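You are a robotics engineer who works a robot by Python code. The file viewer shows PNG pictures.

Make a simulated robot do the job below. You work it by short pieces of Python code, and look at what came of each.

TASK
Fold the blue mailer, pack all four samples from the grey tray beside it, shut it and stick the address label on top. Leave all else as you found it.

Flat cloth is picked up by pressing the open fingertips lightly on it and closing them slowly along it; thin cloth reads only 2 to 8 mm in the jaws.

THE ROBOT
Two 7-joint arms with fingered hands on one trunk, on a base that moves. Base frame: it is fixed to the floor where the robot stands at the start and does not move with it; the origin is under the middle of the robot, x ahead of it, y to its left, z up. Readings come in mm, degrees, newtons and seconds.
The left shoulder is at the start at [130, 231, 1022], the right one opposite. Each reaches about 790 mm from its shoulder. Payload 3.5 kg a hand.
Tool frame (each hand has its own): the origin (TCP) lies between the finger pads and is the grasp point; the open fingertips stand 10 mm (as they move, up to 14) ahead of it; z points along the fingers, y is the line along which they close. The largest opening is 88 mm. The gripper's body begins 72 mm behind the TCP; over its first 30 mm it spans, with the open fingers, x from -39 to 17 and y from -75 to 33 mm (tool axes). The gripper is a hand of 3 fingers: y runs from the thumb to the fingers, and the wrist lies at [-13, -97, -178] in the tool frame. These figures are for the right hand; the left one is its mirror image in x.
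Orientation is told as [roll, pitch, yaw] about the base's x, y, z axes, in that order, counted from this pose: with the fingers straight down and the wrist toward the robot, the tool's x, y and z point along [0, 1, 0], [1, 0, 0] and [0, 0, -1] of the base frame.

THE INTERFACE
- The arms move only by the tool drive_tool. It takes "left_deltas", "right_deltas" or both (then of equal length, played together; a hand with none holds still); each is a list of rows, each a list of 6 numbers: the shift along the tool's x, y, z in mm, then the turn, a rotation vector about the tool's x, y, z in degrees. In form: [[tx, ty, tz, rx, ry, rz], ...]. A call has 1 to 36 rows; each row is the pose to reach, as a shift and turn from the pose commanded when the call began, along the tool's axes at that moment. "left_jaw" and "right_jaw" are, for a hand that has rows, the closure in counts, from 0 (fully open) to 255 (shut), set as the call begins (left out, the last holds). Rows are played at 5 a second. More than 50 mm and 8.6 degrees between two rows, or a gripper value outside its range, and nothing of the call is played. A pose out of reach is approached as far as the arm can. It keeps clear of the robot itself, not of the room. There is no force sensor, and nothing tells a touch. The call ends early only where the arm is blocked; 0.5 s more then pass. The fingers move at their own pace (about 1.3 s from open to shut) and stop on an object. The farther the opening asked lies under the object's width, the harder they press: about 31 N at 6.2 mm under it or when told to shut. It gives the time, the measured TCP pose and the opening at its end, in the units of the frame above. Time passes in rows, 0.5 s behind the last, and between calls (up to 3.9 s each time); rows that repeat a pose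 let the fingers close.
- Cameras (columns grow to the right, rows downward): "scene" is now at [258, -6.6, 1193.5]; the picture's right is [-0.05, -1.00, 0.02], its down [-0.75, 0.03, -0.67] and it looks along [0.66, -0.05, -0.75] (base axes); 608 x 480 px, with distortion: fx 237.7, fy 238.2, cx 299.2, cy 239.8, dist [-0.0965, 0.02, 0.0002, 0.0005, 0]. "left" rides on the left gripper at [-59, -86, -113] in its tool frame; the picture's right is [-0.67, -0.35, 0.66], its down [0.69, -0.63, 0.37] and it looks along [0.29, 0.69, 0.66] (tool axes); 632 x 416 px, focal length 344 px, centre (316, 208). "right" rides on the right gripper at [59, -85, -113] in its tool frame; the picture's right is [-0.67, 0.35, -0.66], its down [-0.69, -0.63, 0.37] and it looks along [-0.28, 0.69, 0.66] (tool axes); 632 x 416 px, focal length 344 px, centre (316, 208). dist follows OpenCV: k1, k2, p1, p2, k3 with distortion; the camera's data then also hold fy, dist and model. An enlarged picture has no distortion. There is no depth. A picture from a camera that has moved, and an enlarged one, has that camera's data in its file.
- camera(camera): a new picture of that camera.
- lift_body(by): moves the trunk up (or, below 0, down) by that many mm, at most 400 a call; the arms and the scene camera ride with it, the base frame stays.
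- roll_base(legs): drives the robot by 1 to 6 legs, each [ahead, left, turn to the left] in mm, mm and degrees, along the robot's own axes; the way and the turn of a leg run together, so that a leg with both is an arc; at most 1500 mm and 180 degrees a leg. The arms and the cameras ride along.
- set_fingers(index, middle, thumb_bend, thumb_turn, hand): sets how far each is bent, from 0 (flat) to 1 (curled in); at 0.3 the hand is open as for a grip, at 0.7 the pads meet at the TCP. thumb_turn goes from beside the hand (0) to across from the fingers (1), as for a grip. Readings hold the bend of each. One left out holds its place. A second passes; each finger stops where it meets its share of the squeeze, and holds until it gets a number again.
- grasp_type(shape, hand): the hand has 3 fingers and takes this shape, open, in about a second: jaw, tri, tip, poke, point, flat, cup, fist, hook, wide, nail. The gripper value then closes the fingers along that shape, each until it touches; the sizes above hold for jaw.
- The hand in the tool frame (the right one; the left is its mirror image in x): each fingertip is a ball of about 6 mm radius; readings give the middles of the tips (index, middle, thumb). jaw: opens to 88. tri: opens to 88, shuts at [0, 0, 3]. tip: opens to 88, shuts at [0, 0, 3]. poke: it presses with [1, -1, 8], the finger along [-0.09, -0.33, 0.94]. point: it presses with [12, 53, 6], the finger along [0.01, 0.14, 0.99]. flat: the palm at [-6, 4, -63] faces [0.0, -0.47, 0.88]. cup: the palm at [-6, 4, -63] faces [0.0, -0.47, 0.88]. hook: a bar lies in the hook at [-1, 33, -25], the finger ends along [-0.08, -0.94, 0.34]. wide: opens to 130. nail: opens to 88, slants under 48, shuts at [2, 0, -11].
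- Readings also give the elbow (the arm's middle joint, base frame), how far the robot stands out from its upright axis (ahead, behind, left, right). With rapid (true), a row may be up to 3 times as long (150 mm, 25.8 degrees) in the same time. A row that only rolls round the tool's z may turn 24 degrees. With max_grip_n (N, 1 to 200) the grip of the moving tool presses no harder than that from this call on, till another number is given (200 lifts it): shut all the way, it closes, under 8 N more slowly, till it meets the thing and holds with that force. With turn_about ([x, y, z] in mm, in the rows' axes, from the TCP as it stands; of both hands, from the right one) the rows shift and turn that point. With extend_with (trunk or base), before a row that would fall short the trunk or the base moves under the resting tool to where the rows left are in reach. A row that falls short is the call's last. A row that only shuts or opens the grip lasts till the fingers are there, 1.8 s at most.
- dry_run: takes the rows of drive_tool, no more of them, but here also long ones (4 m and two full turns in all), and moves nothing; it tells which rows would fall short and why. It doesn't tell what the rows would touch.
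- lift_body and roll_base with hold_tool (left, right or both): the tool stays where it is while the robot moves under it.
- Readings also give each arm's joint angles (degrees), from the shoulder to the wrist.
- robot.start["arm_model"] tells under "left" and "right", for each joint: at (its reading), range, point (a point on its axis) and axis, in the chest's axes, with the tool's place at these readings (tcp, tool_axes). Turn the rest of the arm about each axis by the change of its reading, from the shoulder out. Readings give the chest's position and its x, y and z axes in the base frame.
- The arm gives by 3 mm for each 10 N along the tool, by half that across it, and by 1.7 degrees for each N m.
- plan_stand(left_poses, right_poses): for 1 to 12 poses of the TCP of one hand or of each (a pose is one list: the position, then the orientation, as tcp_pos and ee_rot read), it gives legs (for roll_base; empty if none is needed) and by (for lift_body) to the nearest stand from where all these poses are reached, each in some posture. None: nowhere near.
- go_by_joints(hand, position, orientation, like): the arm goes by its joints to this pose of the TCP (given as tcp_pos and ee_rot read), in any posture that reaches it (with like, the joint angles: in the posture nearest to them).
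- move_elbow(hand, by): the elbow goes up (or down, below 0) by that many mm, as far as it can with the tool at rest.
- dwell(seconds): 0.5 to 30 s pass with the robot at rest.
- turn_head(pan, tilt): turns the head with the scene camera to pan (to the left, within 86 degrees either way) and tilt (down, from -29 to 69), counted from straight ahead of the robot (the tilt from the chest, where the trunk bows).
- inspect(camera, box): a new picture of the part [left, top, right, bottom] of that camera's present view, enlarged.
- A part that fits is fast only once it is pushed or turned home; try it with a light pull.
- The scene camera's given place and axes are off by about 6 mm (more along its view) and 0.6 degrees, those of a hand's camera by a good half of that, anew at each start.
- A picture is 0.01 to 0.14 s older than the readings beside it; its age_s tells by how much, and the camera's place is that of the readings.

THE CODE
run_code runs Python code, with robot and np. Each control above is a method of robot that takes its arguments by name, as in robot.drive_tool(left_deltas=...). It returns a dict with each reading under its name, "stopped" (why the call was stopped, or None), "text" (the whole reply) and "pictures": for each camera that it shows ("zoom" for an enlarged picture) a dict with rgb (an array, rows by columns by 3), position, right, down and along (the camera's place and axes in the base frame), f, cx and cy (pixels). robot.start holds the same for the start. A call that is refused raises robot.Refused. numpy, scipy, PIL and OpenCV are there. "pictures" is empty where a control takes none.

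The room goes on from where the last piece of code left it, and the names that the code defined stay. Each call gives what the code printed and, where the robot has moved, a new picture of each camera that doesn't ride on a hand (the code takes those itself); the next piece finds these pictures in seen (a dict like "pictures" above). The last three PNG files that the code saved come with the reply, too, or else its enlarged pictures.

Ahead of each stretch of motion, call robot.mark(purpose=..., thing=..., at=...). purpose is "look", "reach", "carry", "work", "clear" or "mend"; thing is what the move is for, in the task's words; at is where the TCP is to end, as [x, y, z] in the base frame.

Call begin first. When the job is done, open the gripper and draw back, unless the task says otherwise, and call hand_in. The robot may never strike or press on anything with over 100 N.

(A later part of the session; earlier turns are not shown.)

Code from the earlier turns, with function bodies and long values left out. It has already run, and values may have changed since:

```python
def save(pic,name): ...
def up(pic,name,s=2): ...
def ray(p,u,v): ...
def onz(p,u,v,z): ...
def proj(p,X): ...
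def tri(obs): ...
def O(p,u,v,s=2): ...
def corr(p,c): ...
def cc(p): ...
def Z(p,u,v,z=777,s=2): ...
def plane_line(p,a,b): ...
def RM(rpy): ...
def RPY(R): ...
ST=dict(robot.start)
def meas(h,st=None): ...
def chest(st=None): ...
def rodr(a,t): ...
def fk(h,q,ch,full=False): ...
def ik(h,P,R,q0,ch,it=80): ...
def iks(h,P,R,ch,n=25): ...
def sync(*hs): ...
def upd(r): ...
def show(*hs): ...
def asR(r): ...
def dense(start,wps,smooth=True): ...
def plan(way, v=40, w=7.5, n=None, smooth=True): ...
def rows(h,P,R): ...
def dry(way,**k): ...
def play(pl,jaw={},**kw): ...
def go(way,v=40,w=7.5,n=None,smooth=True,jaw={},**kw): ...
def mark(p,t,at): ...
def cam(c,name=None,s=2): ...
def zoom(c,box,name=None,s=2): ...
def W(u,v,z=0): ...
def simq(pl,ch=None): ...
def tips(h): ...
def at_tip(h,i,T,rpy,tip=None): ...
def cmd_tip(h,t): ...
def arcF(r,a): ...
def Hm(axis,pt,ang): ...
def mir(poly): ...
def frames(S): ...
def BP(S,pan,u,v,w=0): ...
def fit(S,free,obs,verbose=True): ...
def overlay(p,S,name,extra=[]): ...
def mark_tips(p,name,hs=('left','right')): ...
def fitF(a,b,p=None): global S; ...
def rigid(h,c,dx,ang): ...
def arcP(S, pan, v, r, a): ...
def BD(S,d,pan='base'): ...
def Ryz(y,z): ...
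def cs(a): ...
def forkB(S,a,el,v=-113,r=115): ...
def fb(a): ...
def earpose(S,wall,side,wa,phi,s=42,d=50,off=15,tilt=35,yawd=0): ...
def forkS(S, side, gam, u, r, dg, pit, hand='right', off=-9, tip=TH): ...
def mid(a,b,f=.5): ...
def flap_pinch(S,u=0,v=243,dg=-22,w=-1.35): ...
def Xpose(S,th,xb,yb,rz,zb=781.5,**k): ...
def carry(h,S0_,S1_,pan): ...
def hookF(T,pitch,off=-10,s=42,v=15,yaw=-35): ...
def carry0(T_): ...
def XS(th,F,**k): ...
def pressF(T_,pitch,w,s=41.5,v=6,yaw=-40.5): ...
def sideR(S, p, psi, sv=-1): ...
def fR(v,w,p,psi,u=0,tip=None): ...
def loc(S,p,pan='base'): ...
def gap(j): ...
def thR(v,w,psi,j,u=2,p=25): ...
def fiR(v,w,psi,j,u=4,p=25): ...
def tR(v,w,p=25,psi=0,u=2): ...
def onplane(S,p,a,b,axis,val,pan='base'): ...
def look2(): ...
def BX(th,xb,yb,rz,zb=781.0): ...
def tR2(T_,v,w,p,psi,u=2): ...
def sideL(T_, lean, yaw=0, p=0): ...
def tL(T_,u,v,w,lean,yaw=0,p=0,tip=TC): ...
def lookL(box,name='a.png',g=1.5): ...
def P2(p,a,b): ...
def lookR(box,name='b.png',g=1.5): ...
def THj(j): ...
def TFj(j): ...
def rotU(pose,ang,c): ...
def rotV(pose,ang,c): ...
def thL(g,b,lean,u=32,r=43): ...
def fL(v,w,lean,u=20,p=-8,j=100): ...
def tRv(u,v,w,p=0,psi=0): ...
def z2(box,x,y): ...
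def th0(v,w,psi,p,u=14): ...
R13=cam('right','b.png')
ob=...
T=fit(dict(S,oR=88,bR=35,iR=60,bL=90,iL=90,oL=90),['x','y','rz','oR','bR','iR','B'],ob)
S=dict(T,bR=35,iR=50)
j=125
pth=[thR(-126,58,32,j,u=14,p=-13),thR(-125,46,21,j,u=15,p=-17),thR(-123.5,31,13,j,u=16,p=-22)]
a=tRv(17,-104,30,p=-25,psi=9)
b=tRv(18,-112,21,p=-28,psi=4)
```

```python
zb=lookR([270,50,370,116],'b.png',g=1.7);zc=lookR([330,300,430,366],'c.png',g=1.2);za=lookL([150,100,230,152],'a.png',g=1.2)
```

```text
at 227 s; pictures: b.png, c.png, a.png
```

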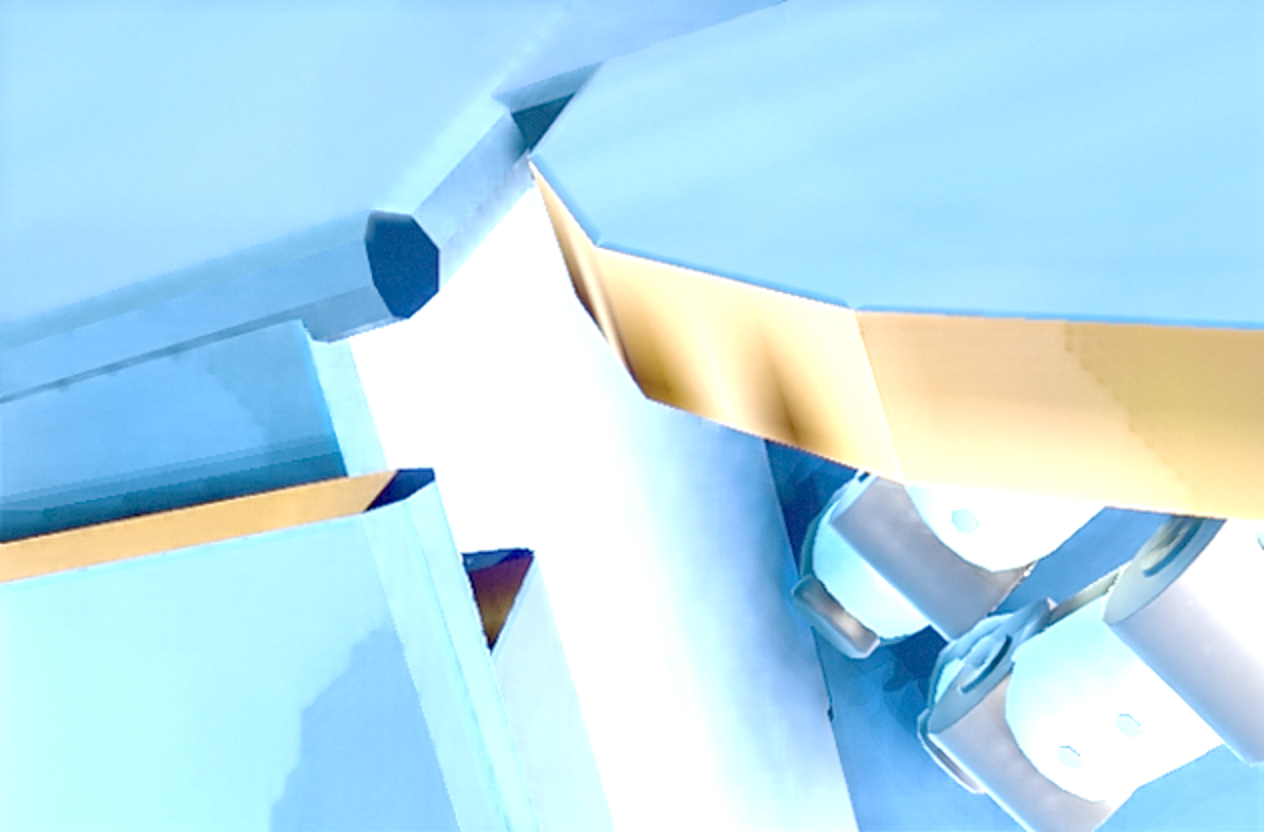

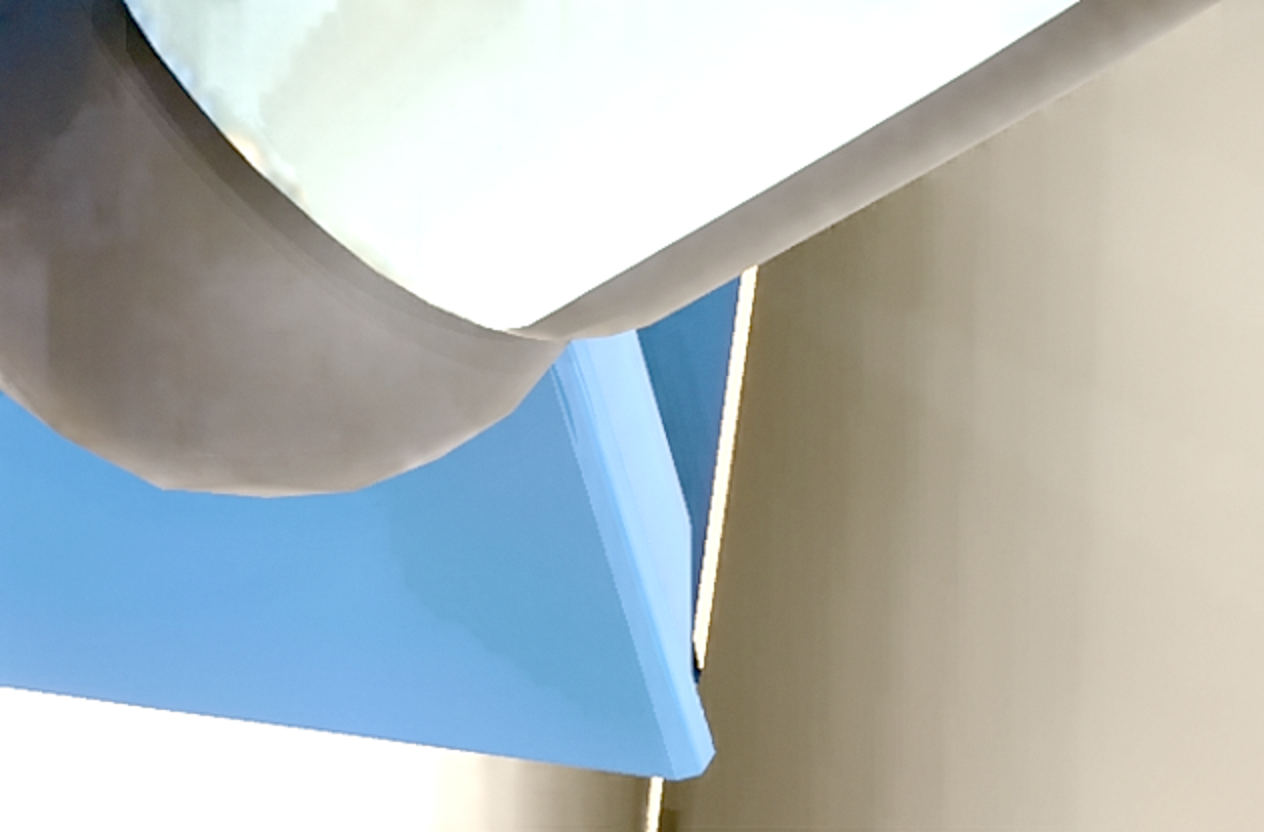

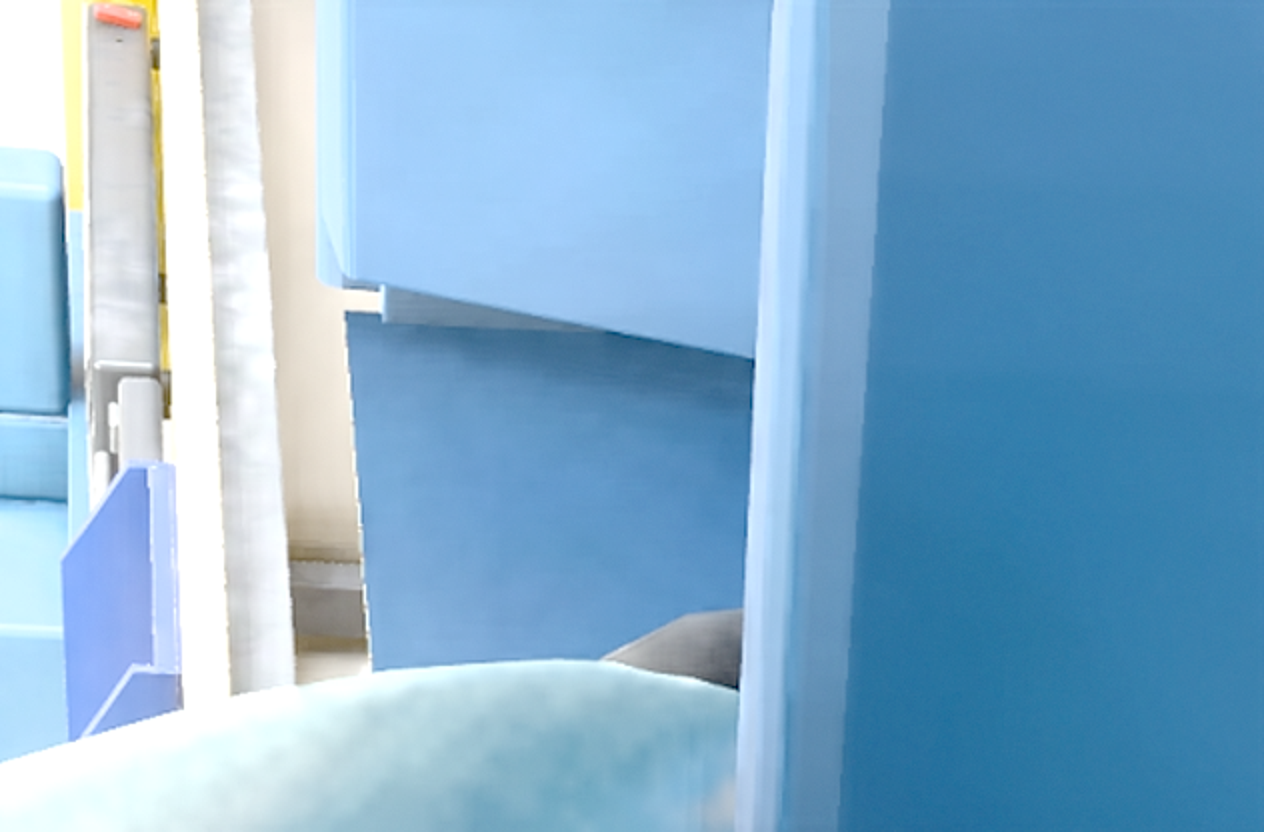

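```python
print(loc(S,meas('right')[0]))
a=tRv(17,-111,37,p=-28,psi=9)
go({'right':[a]},n=4)
show()
print([loc(S,t).round(1) for t in tips('right')])
zb=lookR([270,50,370,116],'b.png',g=1.7);za=lookL([150,100,230,152],'a.png',g=1.2)
```

```text
[  15.6 -103.2   38.6]
left [678.2 134.4 793.2] [ 31.   -0.8 -84.5] err [-2.1 -3.   7.1] [0.1 1.  0.4] w 12.8 tips [[-5.4, 11.2, 1.2], [8.7, 12.6, 1.5], [2.4, -4.1, 1.2]] q [53.7, 39.1, -20.7, 115.1, 81.0, -89.9, -14.4]
right [689.6 -80.6 822.6] [-27.9  -9.3  92.3] err [2.4 3.5 2.8] [0.3 0.1 0.2] w 11.3 tips [[5.1, 9.9, 3.8], [-9.0, 9.7, 2.3], [-1.5, -16.7, 0.8]] q [127.1, 70.6, -123.0, 109.3, -7.7, 11.7, 65.0]
[array([ 15.4, -97.2,  38.3]), array([ 27.2, -98.7,  46.2]), array([  19.9, -124.7,   39.7])]
at 228 s; pictures: scene, b.png, a.png
```

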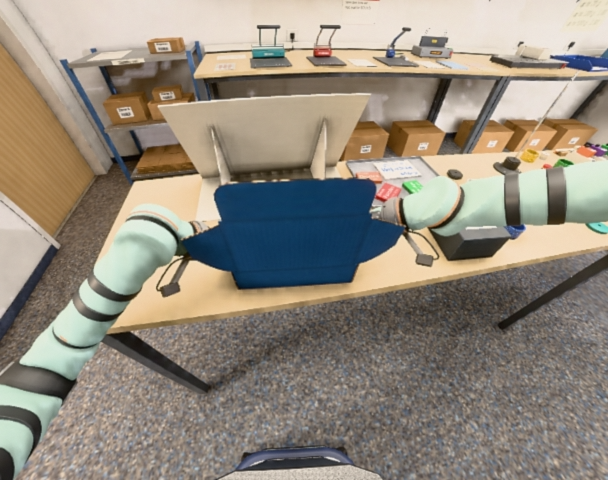

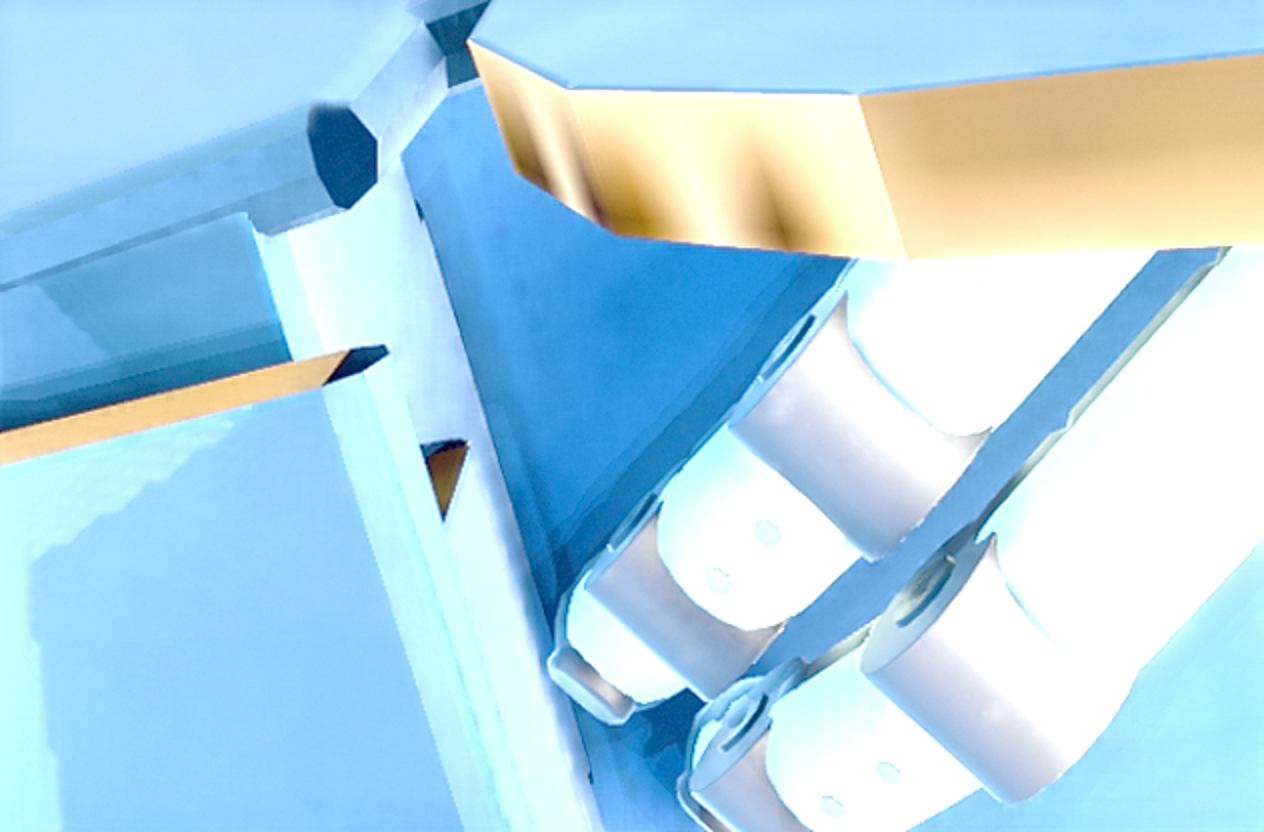

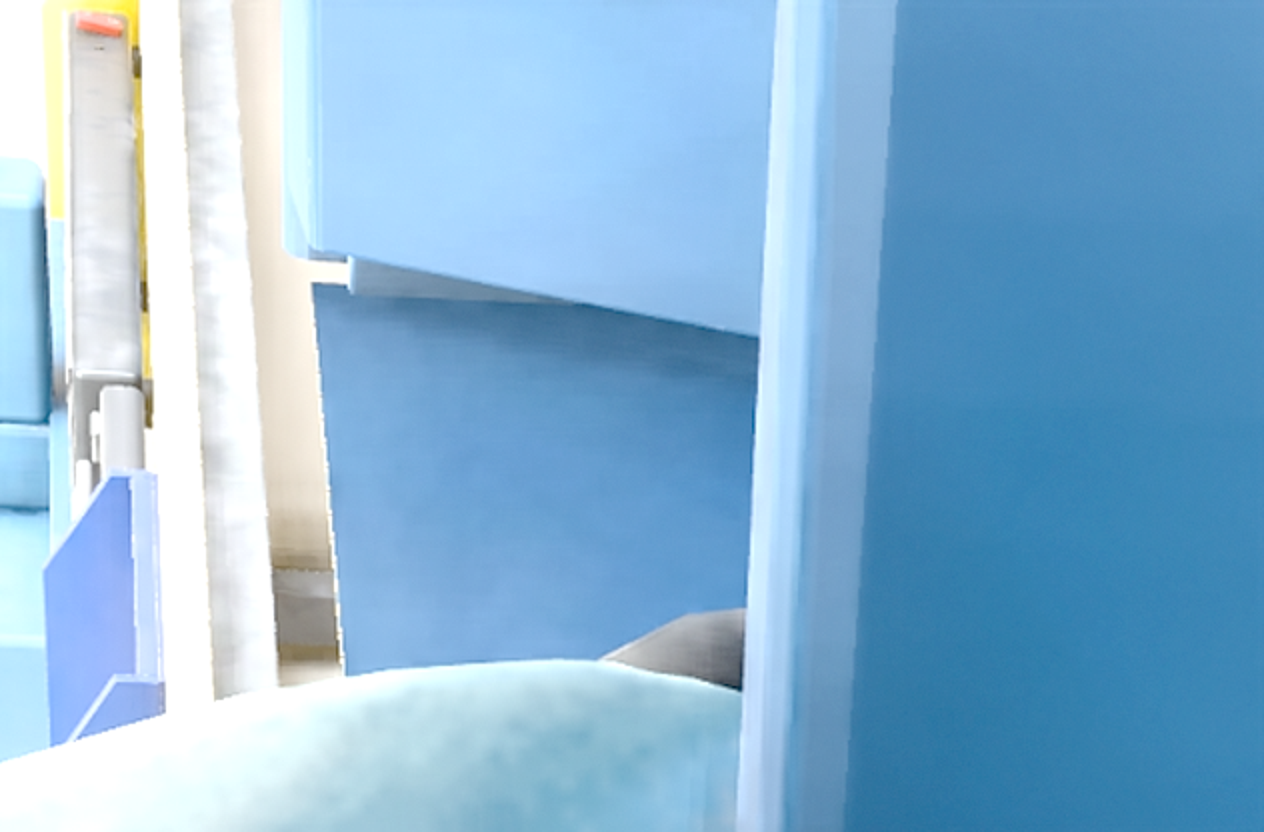

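```python
R16=cam('right','b.png');L16=cam('left','a.png');zs=zoom('scene',[170,130,430,335],'c.png')
```

```text
at 228 s; pictures: b.png, a.png, c.png
```

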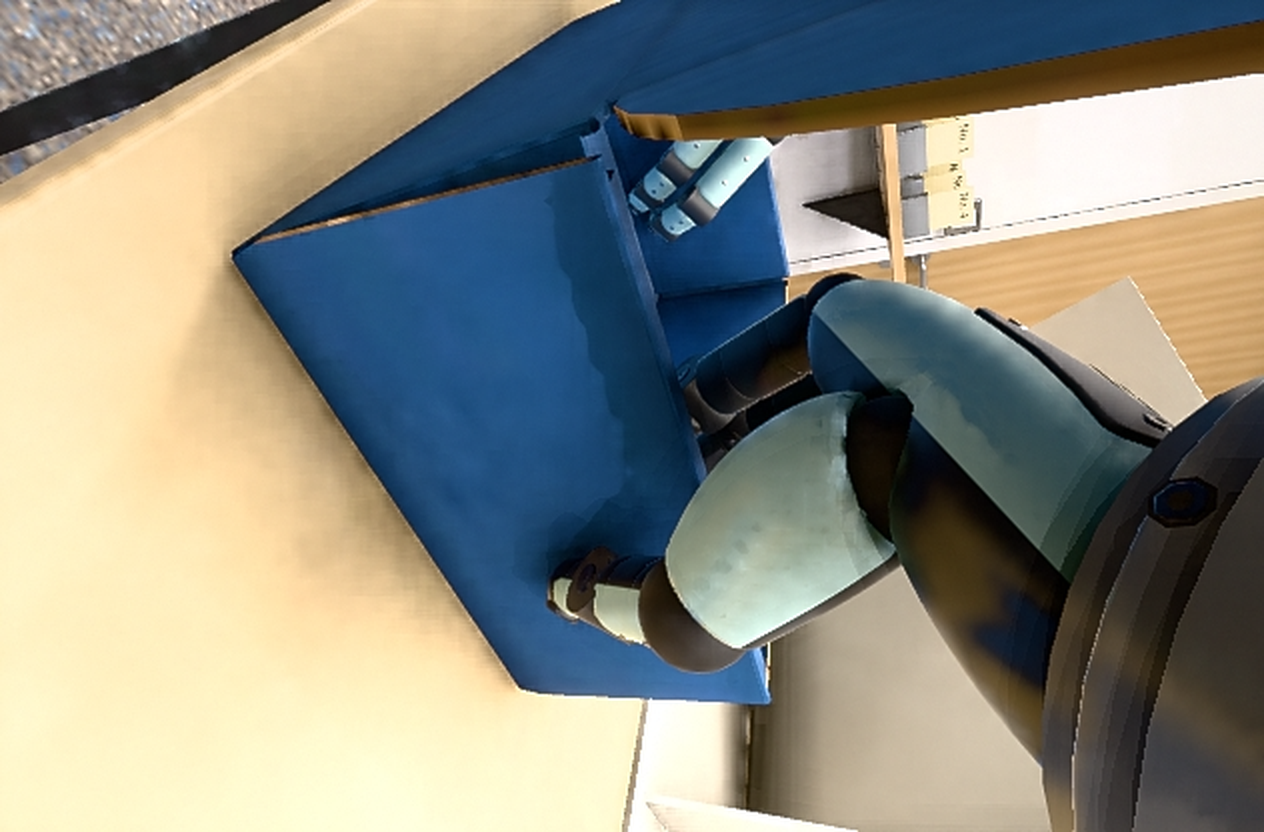

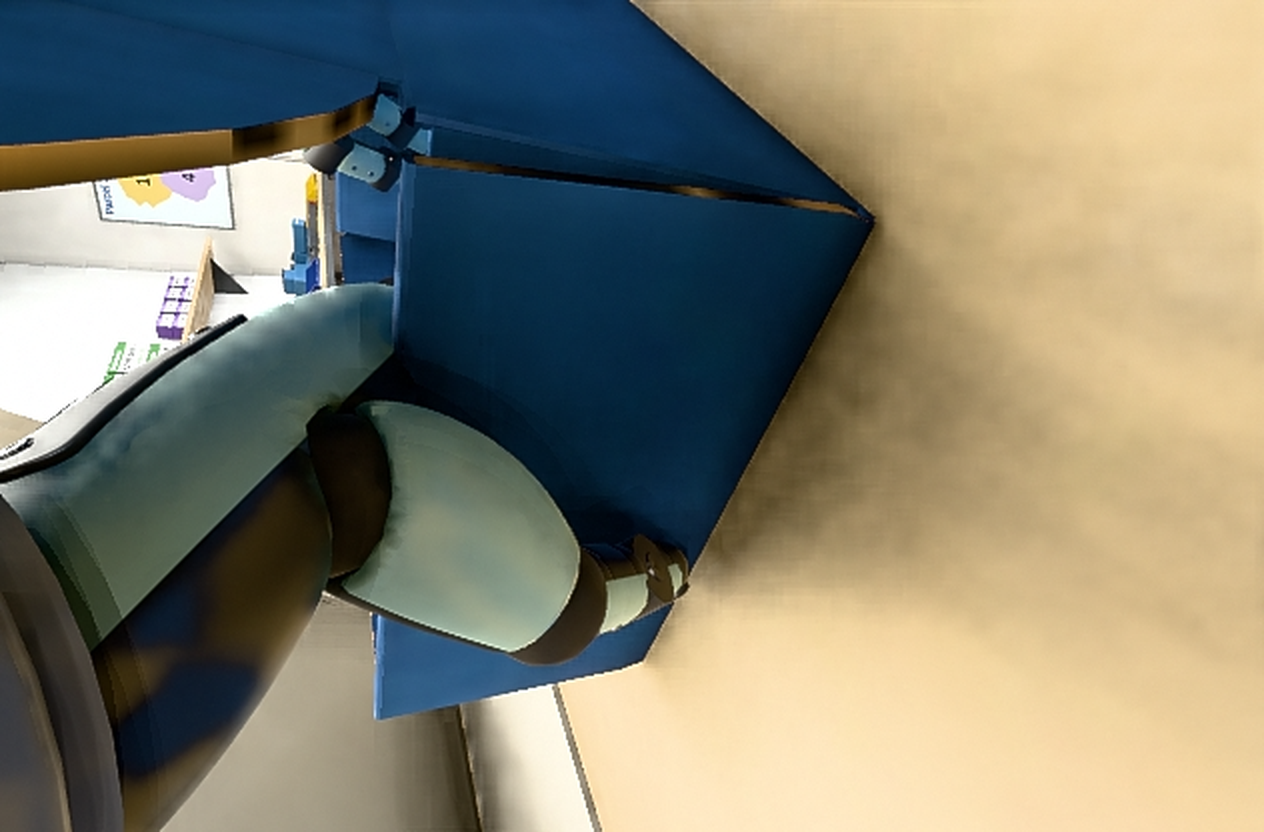

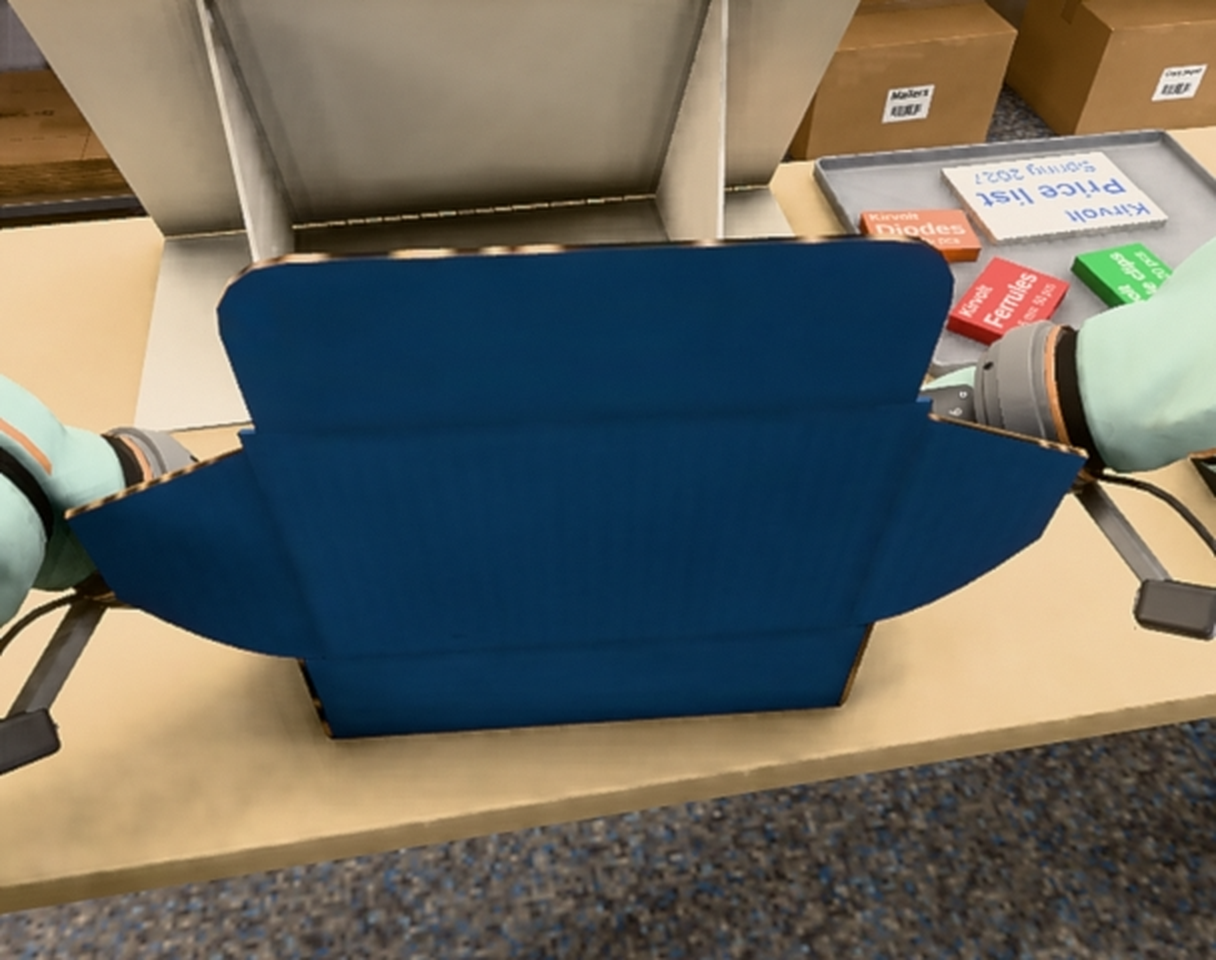

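```python
oR_=[(('oR',-68,-115.2,-2.7),R16,233,256),(('oR',68,-115.2,-2.7),R16,521,689),(('oR',-68,-183,-2.7),R16,*z2([270,50,370,116],325,385)),(('oR',68,-183,-2.7),R16,764,703),(('B',-132.5,-111,-2.7),R16,*z2([270,50,370,116],310,110))]
oL_=[(('oL',-68,115.2,-2.7),L16,874,220),(('oL',68,115.2,-2.7),L16,645,661),(('oL',-68,183,-2.7),L16,415,165),(('oL',68,183,-2.7),L16,381,718),(('B',-132.5,111,-2.7),L16,415,110)]
a=fit(S,['x','y','z','rz','oR','B'],oR_);b=fit(S,['x','y','z','rz','oL','B'],oL_)
obsS=[(('lid',-266.3,103.2,-2.7),zs,239,433),(('lid',-266.3,-103.2,-2.7),zs,930,400),(('base',-68,115.2,-2.7),zs,330,738),(('base',-68,-115.2,-2.7),zs,842,706),(('dL',-238.3,161.6,-1.3),zs,67,516),(('dR',-238.3,-161.6,-1.3),zs,1086,455)]
c=fit(dict(S,lid=0),['x','y','rz','B','dL','dR'],obsS)
T=fit(S,['x','y','rz','oR','oL','B'],oR_+oL_)
print(ST.keys())
print({k:ST[k] for k in ST if 'bend' in k or 'finger' in k})
```

```text
{'x': 667.9, 'y': 21.6, 'z': 780.4, 'rz': 1.6, 'ry': 0.0, 'rx': 0.0, 'F': 88.1, 'B': 87.5, 'FeL': 95.0, 'FeR': 78.0, 'lid': 0.0, 'dR': -2.7, 'BeR': 78.0, 'BeL': 95.0, 'dL': -6.0, 'oR': 88.8, 'bR': 35.0, 'iR': 50.0, 'oL': 90.0, 'iL': 90.0, 'bL': 90.0} res [7. 4. 1. 1. 4.]
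{'x': 668.3, 'y': 19.2, 'z': 781.3, 'rz': 1.4, 'ry': 0.0, 'rx': 0.0, 'F': 88.1, 'B': 88.2, 'FeL': 95.0, 'FeR': 78.0, 'lid': 0.0, 'dR': -2.7, 'BeR': 78.0, 'BeL': 95.0, 'dL': -6.0, 'oR': 84.5, 'bR': 35.0, 'iR': 50.0, 'oL': 88.9, 'iL': 90.0, 'bL': 90.0} res [ 4.  8.  1.  2. 10.]
{'x': 671.2, 'y': 22.5, 'z': 780.6, 'rz': 2.0, 'ry': 0.0, 'rx': 0.0, 'F': 88.1, 'B': 85.9, 'FeL': 95.0, 'FeR': 78.0, 'lid': 0.0, 'dR': -2.9, 'BeR': 78.0, 'BeL': 95.0, 'dL': -6.9, 'oR': 84.5, 'bR': 35.0, 'iR': 50.0, 'oL': 90.0, 'iL': 90.0, 'bL': 90.0} res [2. 2. 3. 4. 2. 3.]
{'x': 668.4, 'y': 20.4, 'z': 780.6, 'rz': 1.5, 'ry': 0.0, 'rx': 0.0, 'F': 88.1, 'B': 87.6, 'FeL': 95.0, 'FeR': 78.0, 'lid': 0.0, 'dR': -2.7, 'BeR': 78.0, 'BeL': 95.0, 'dL': -6.0, 'oR': 89.7, 'bR': 35.0, 'iR': 50.0, 'oL': 90.2, 'iL': 90.0, 'bL': 90.0} res [ 6.  7.  2.  2.  6.  8.  7.  5.  2. 18.]
dict_keys(['stopped', 'text', 'clock', 'left_tcp_pos', 'left_ee_rot', 'left_grip_width', 'left_shape', 'left_bend', 'left_fingertips', 'left_joint angles', 'left_elbow', 'right_tcp_pos', 'right_ee_rot', 'right_grip_width', 'right_shape', 'right_bend', 'right_fingertips', 'right_joint angles', 'right_elbow', 'trunk travel left (down, up)', 'robot x, y, heading', 'stands out', 'chest position', 'chest axes', 'head pan, tilt', 'pictures', 'arm_model', "left joints allow a turn about the tool's z of", "right joints allow a turn about the tool's z of", 'cut short'])
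{'left_bend': [0.68, 0.66, 0.69, 1.0], 'left_fingertips': [[-5.4, 11.2, 1.2], [8.7, 12.6, 1.5], [2.4, -4.1, 1.2]], 'right_bend': [0.66, 0.68, 0.6, 1.0], 'right_fingertips': [[5.1, 9.9, 3.8], [-9.0, 9.7, 2.3], [-1.5, -16.7, 0.8]]}
at 228 s; pictures: none, as the robot has not moved
```

```python
S=dict(T,B=86.5)
a=tRv(17,-100,31,p=-25,psi=3);b=tRv(17,-99,18,p=-21,psi=-2)
mark('mend','right side wall of the mailer',b[0])
go({'right':[a,b]},n=5,jaw={'right':170})
print([loc(S,t).round(1) for t in tips('right')],ST['right_bend'])
c=tRv(17,-112,20.5,p=-21,psi=-1)
mark('work','right side wall of the mailer',c[0])
go({'right':[c]},n=3,jaw={'right':255})
show()
print([loc(S,t).round(1) for t in tips('right')],ST['right_bend'])
R17=cam('right','b.png');za=lookL([150,100,230,152],'a.png',g=1.2)
```

```text
[array([ 15.1, -73.7,  18.6]), array([ 28.7, -77.6,  22.1]), array([  19.6, -120.2,   21.4])] [0.54, 0.56, 0.55, 1.0]
left [678.2 134.9 793.2] [ 31.1  -1.3 -84.8] err [-2.1 -2.5  7.1] [-0.4  0.9  0.1] w 12.7 tips [[-5.4, 11.2, 1.2], [8.9, 11.7, 1.1], [2.4, -4.1, 1.2]] q [53.1, 39.1, -20.2, 115.1, 81.1, -89.1, -15.5]
right [688.9 -89.3 805.5] [-20.9   1.4  91.4] err [2.  0.7 1.8] [-0.4  0.1 -0.1] w 10.9 tips [[4.4, 8.8, 1.9], [-9.7, 10.2, 1.3], [-0.4, -5.8, 0.3]] q [138.7, 59.0, -138.3, 104.5, -7.7, 16.9, 72.2]
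[array([  14.5, -102.5,   21.6]), array([  27.6, -101. ,   27.2]), array([  18.4, -117.2,   25.2])] [0.7, 0.68, 0.66, 1.0]
at 231 s; pictures: scene, b.png, a.png
```

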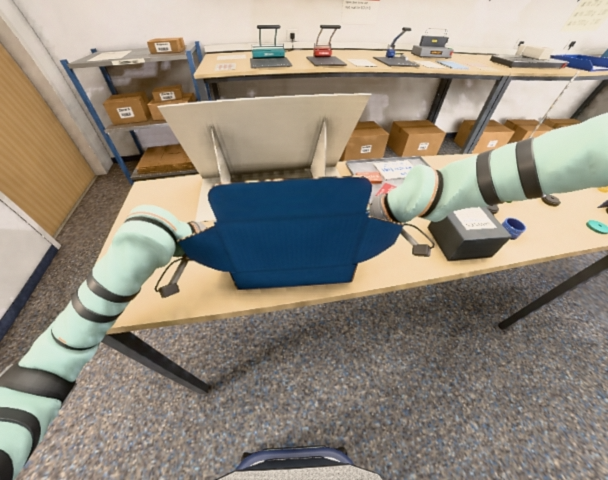

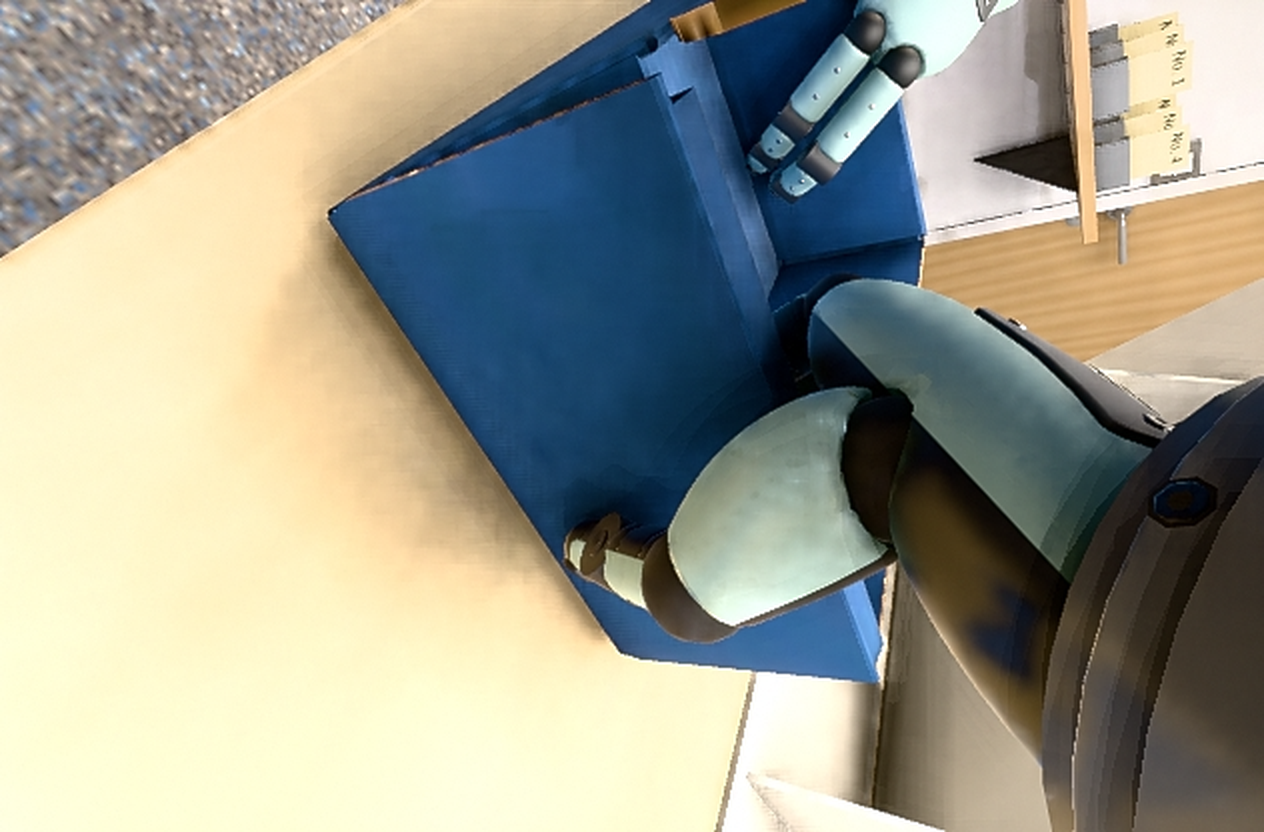

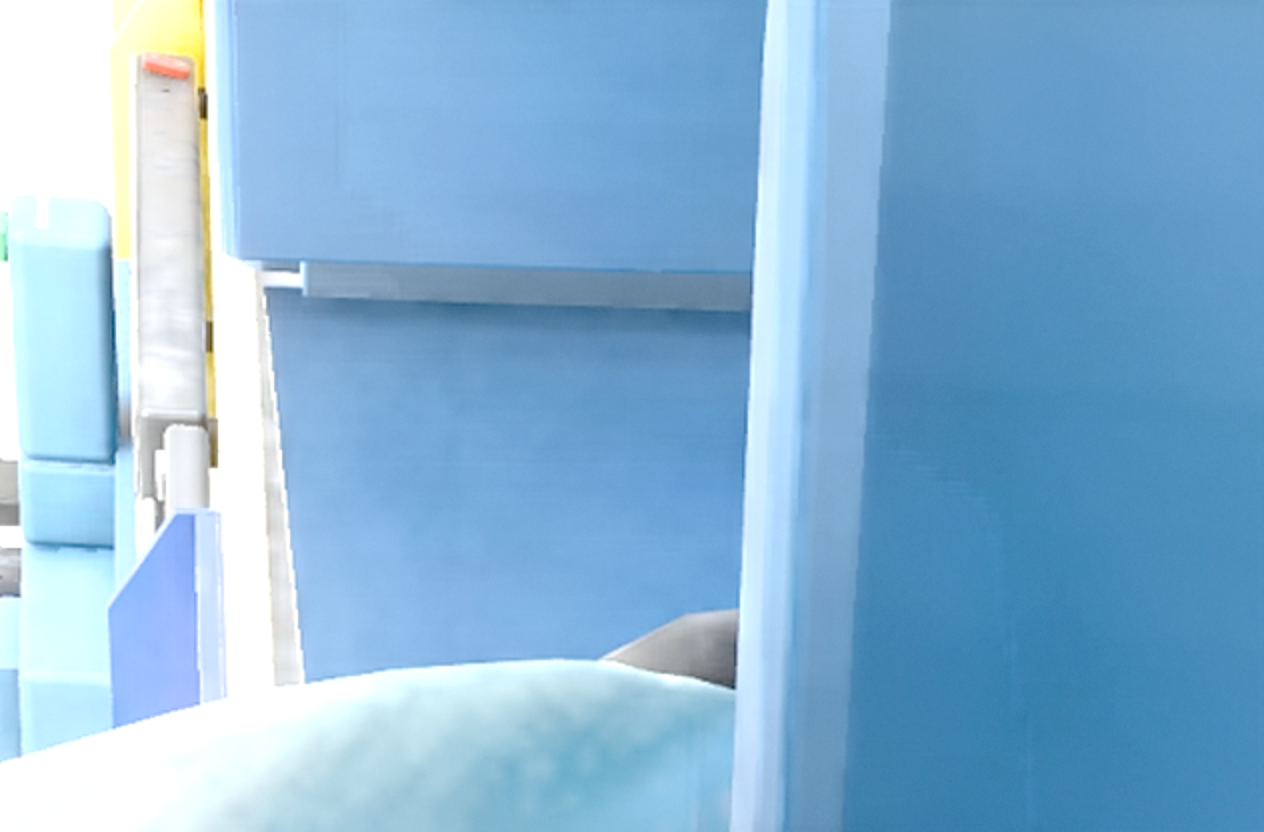

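```python
a=tRv(19,-112,12,p=-27,psi=0);b=tRv(20,-112,-1.5,p=-32,psi=1)
mark('work','right side wall of the mailer',b[0])
go({'right':[a,b]},n=6,jaw={'right':255},max_grip_n=20)
show()
print([loc(S,t).round(1) for t in tips('right')],ST['right_bend'],loc(S,meas('right')[0]))
R18=cam('right','b.png');za=lookL([150,100,230,152],'a.png',g=1.2);zc=lookR([290,10,470,200],'c.png',g=1.6)
```

```text
left [677.7 134.7 793.1] [ 31.1  -0.8 -84.5] err [-2.6 -2.7  7. ] [0.1 0.9 0.4] w 12.6 tips [[-5.4, 11.2, 1.2], [8.9, 11.7, 1.1], [2.4, -4.1, 1.2]] q [53.5, 38.8, -20.7, 114.3, 80.7, -89.4, -15.1]
right [687.7 -88.7 795.6] [-31.6  -1.2  91. ] err [-1.7  1.3 13.9] [ 0.2  0.4 -0.4] w 9.8 tips [[4.7, 9.4, 0.0], [-8.7, 9.1, 2.5], [-2.3, -6.7, 0.9]] q [131.2, 64.7, -131.6, 110.9, -7.6, 0.8, 68.8]
[array([  12.8, -101.1,   12.9]), array([  25.6, -101.6,   17.8]), array([  19.1, -117.5,   15.5])] [0.7, 0.68, 0.66, 1.0] [  16.7 -110.7   15.2]
at 232 s; pictures: scene, b.png, a.png, c.png
```

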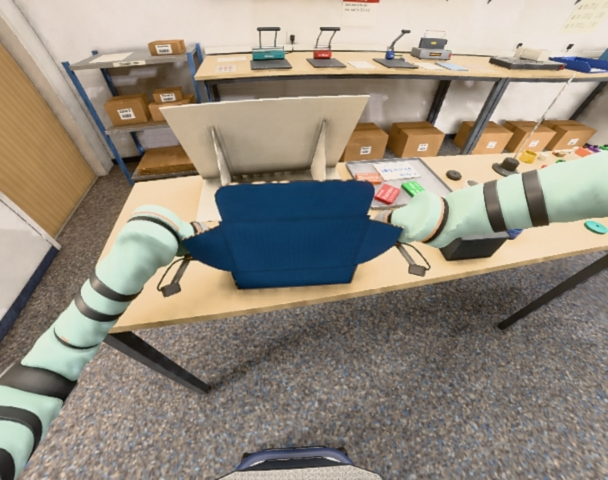

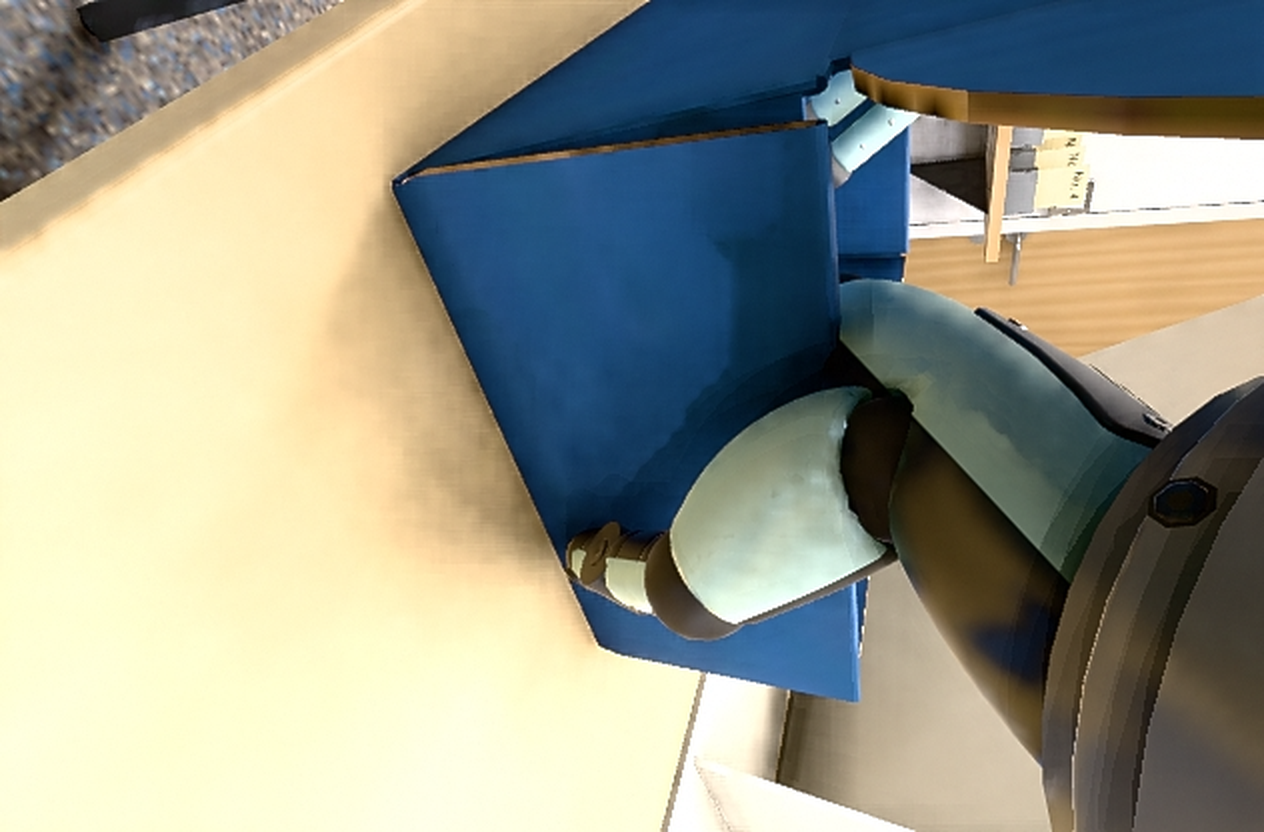

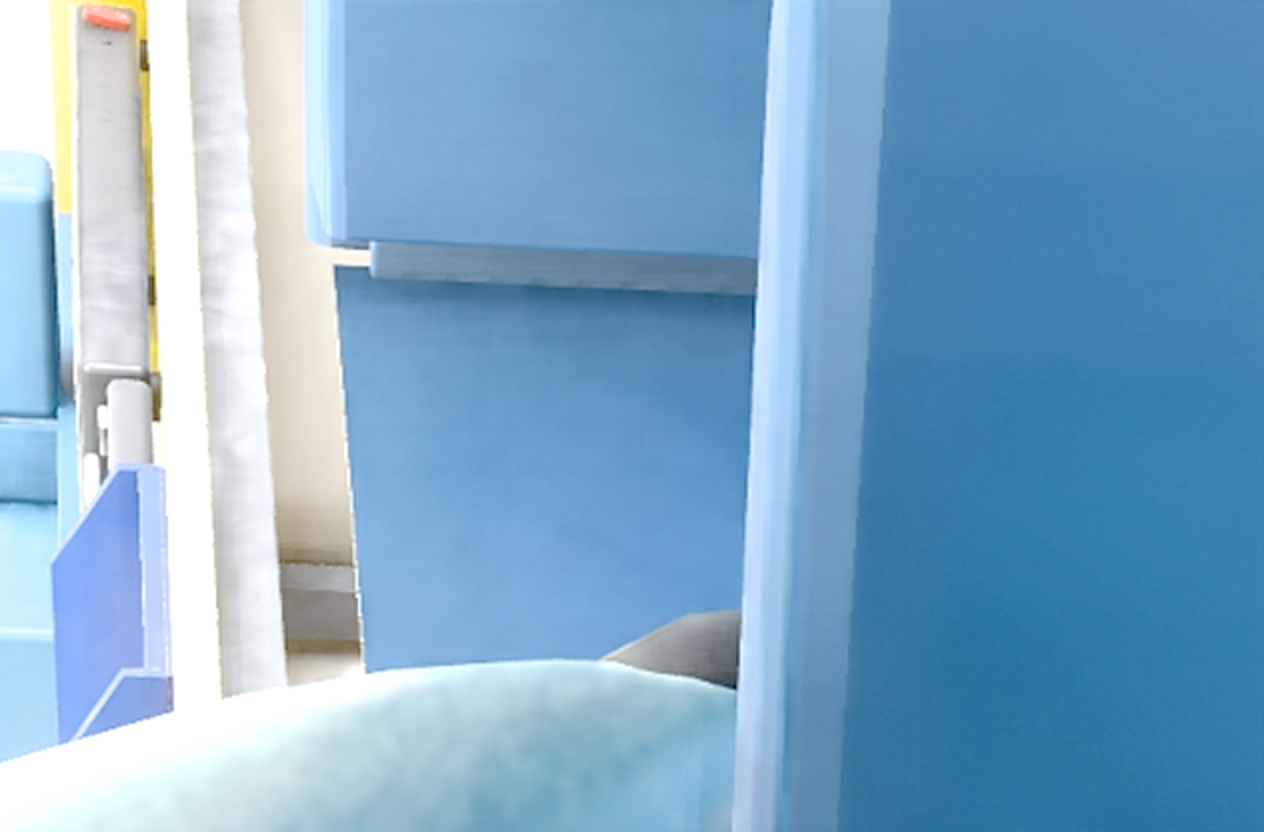

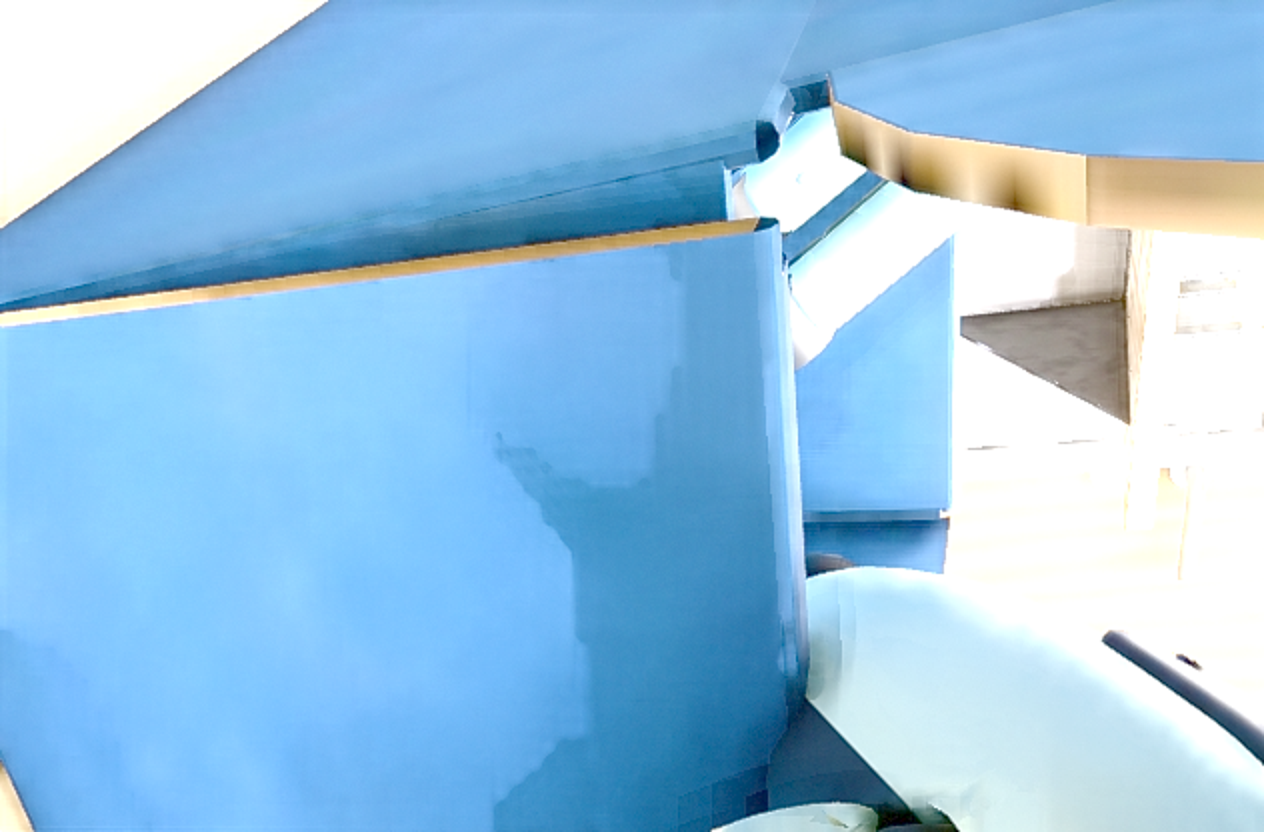

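```python
a=tL(S,17,113,22,2,p=-30);b=tL(S,14,113,60,4,p=-20);c=tL(S,5,118,110,8,p=-5)
mark('clear','left side wall of the mailer',c[0])
go({'left':[a,b,c]},v=[6,22,30],w=7,jaw={'left':130},max_grip_n=200)
show()
L19=cam('left','a.png');R19=cam('right','b.png')
```

```text
left [667.1 139.2 891.2] [  5.3  -7.8 -88.4] err [-3.   1.5 -1.3] [ 0.2 -0.3  0.2] w 42.6 tips [[-5.0, 26.9, 2.8], [9.7, 27.2, 4.1], [0.2, -28.2, 1.4]] q [72.5, 47.3, -22.3, 97.4, 124.4, -101.3, -4.4]
right [687.9 -88.3 795.3] [-31.4  -1.2  90.9] err [-1.5  1.7 13.6] [ 0.2  0.6 -0.5] w 9.8 tips [[5.3, 8.5, 1.3], [-8.7, 9.1, 2.5], [-2.3, -6.7, 0.9]] q [130.5, 64.7, -131.4, 110.8, -7.7, 0.8, 68.7]
at 235 s; pictures: scene, a.png, b.png
```

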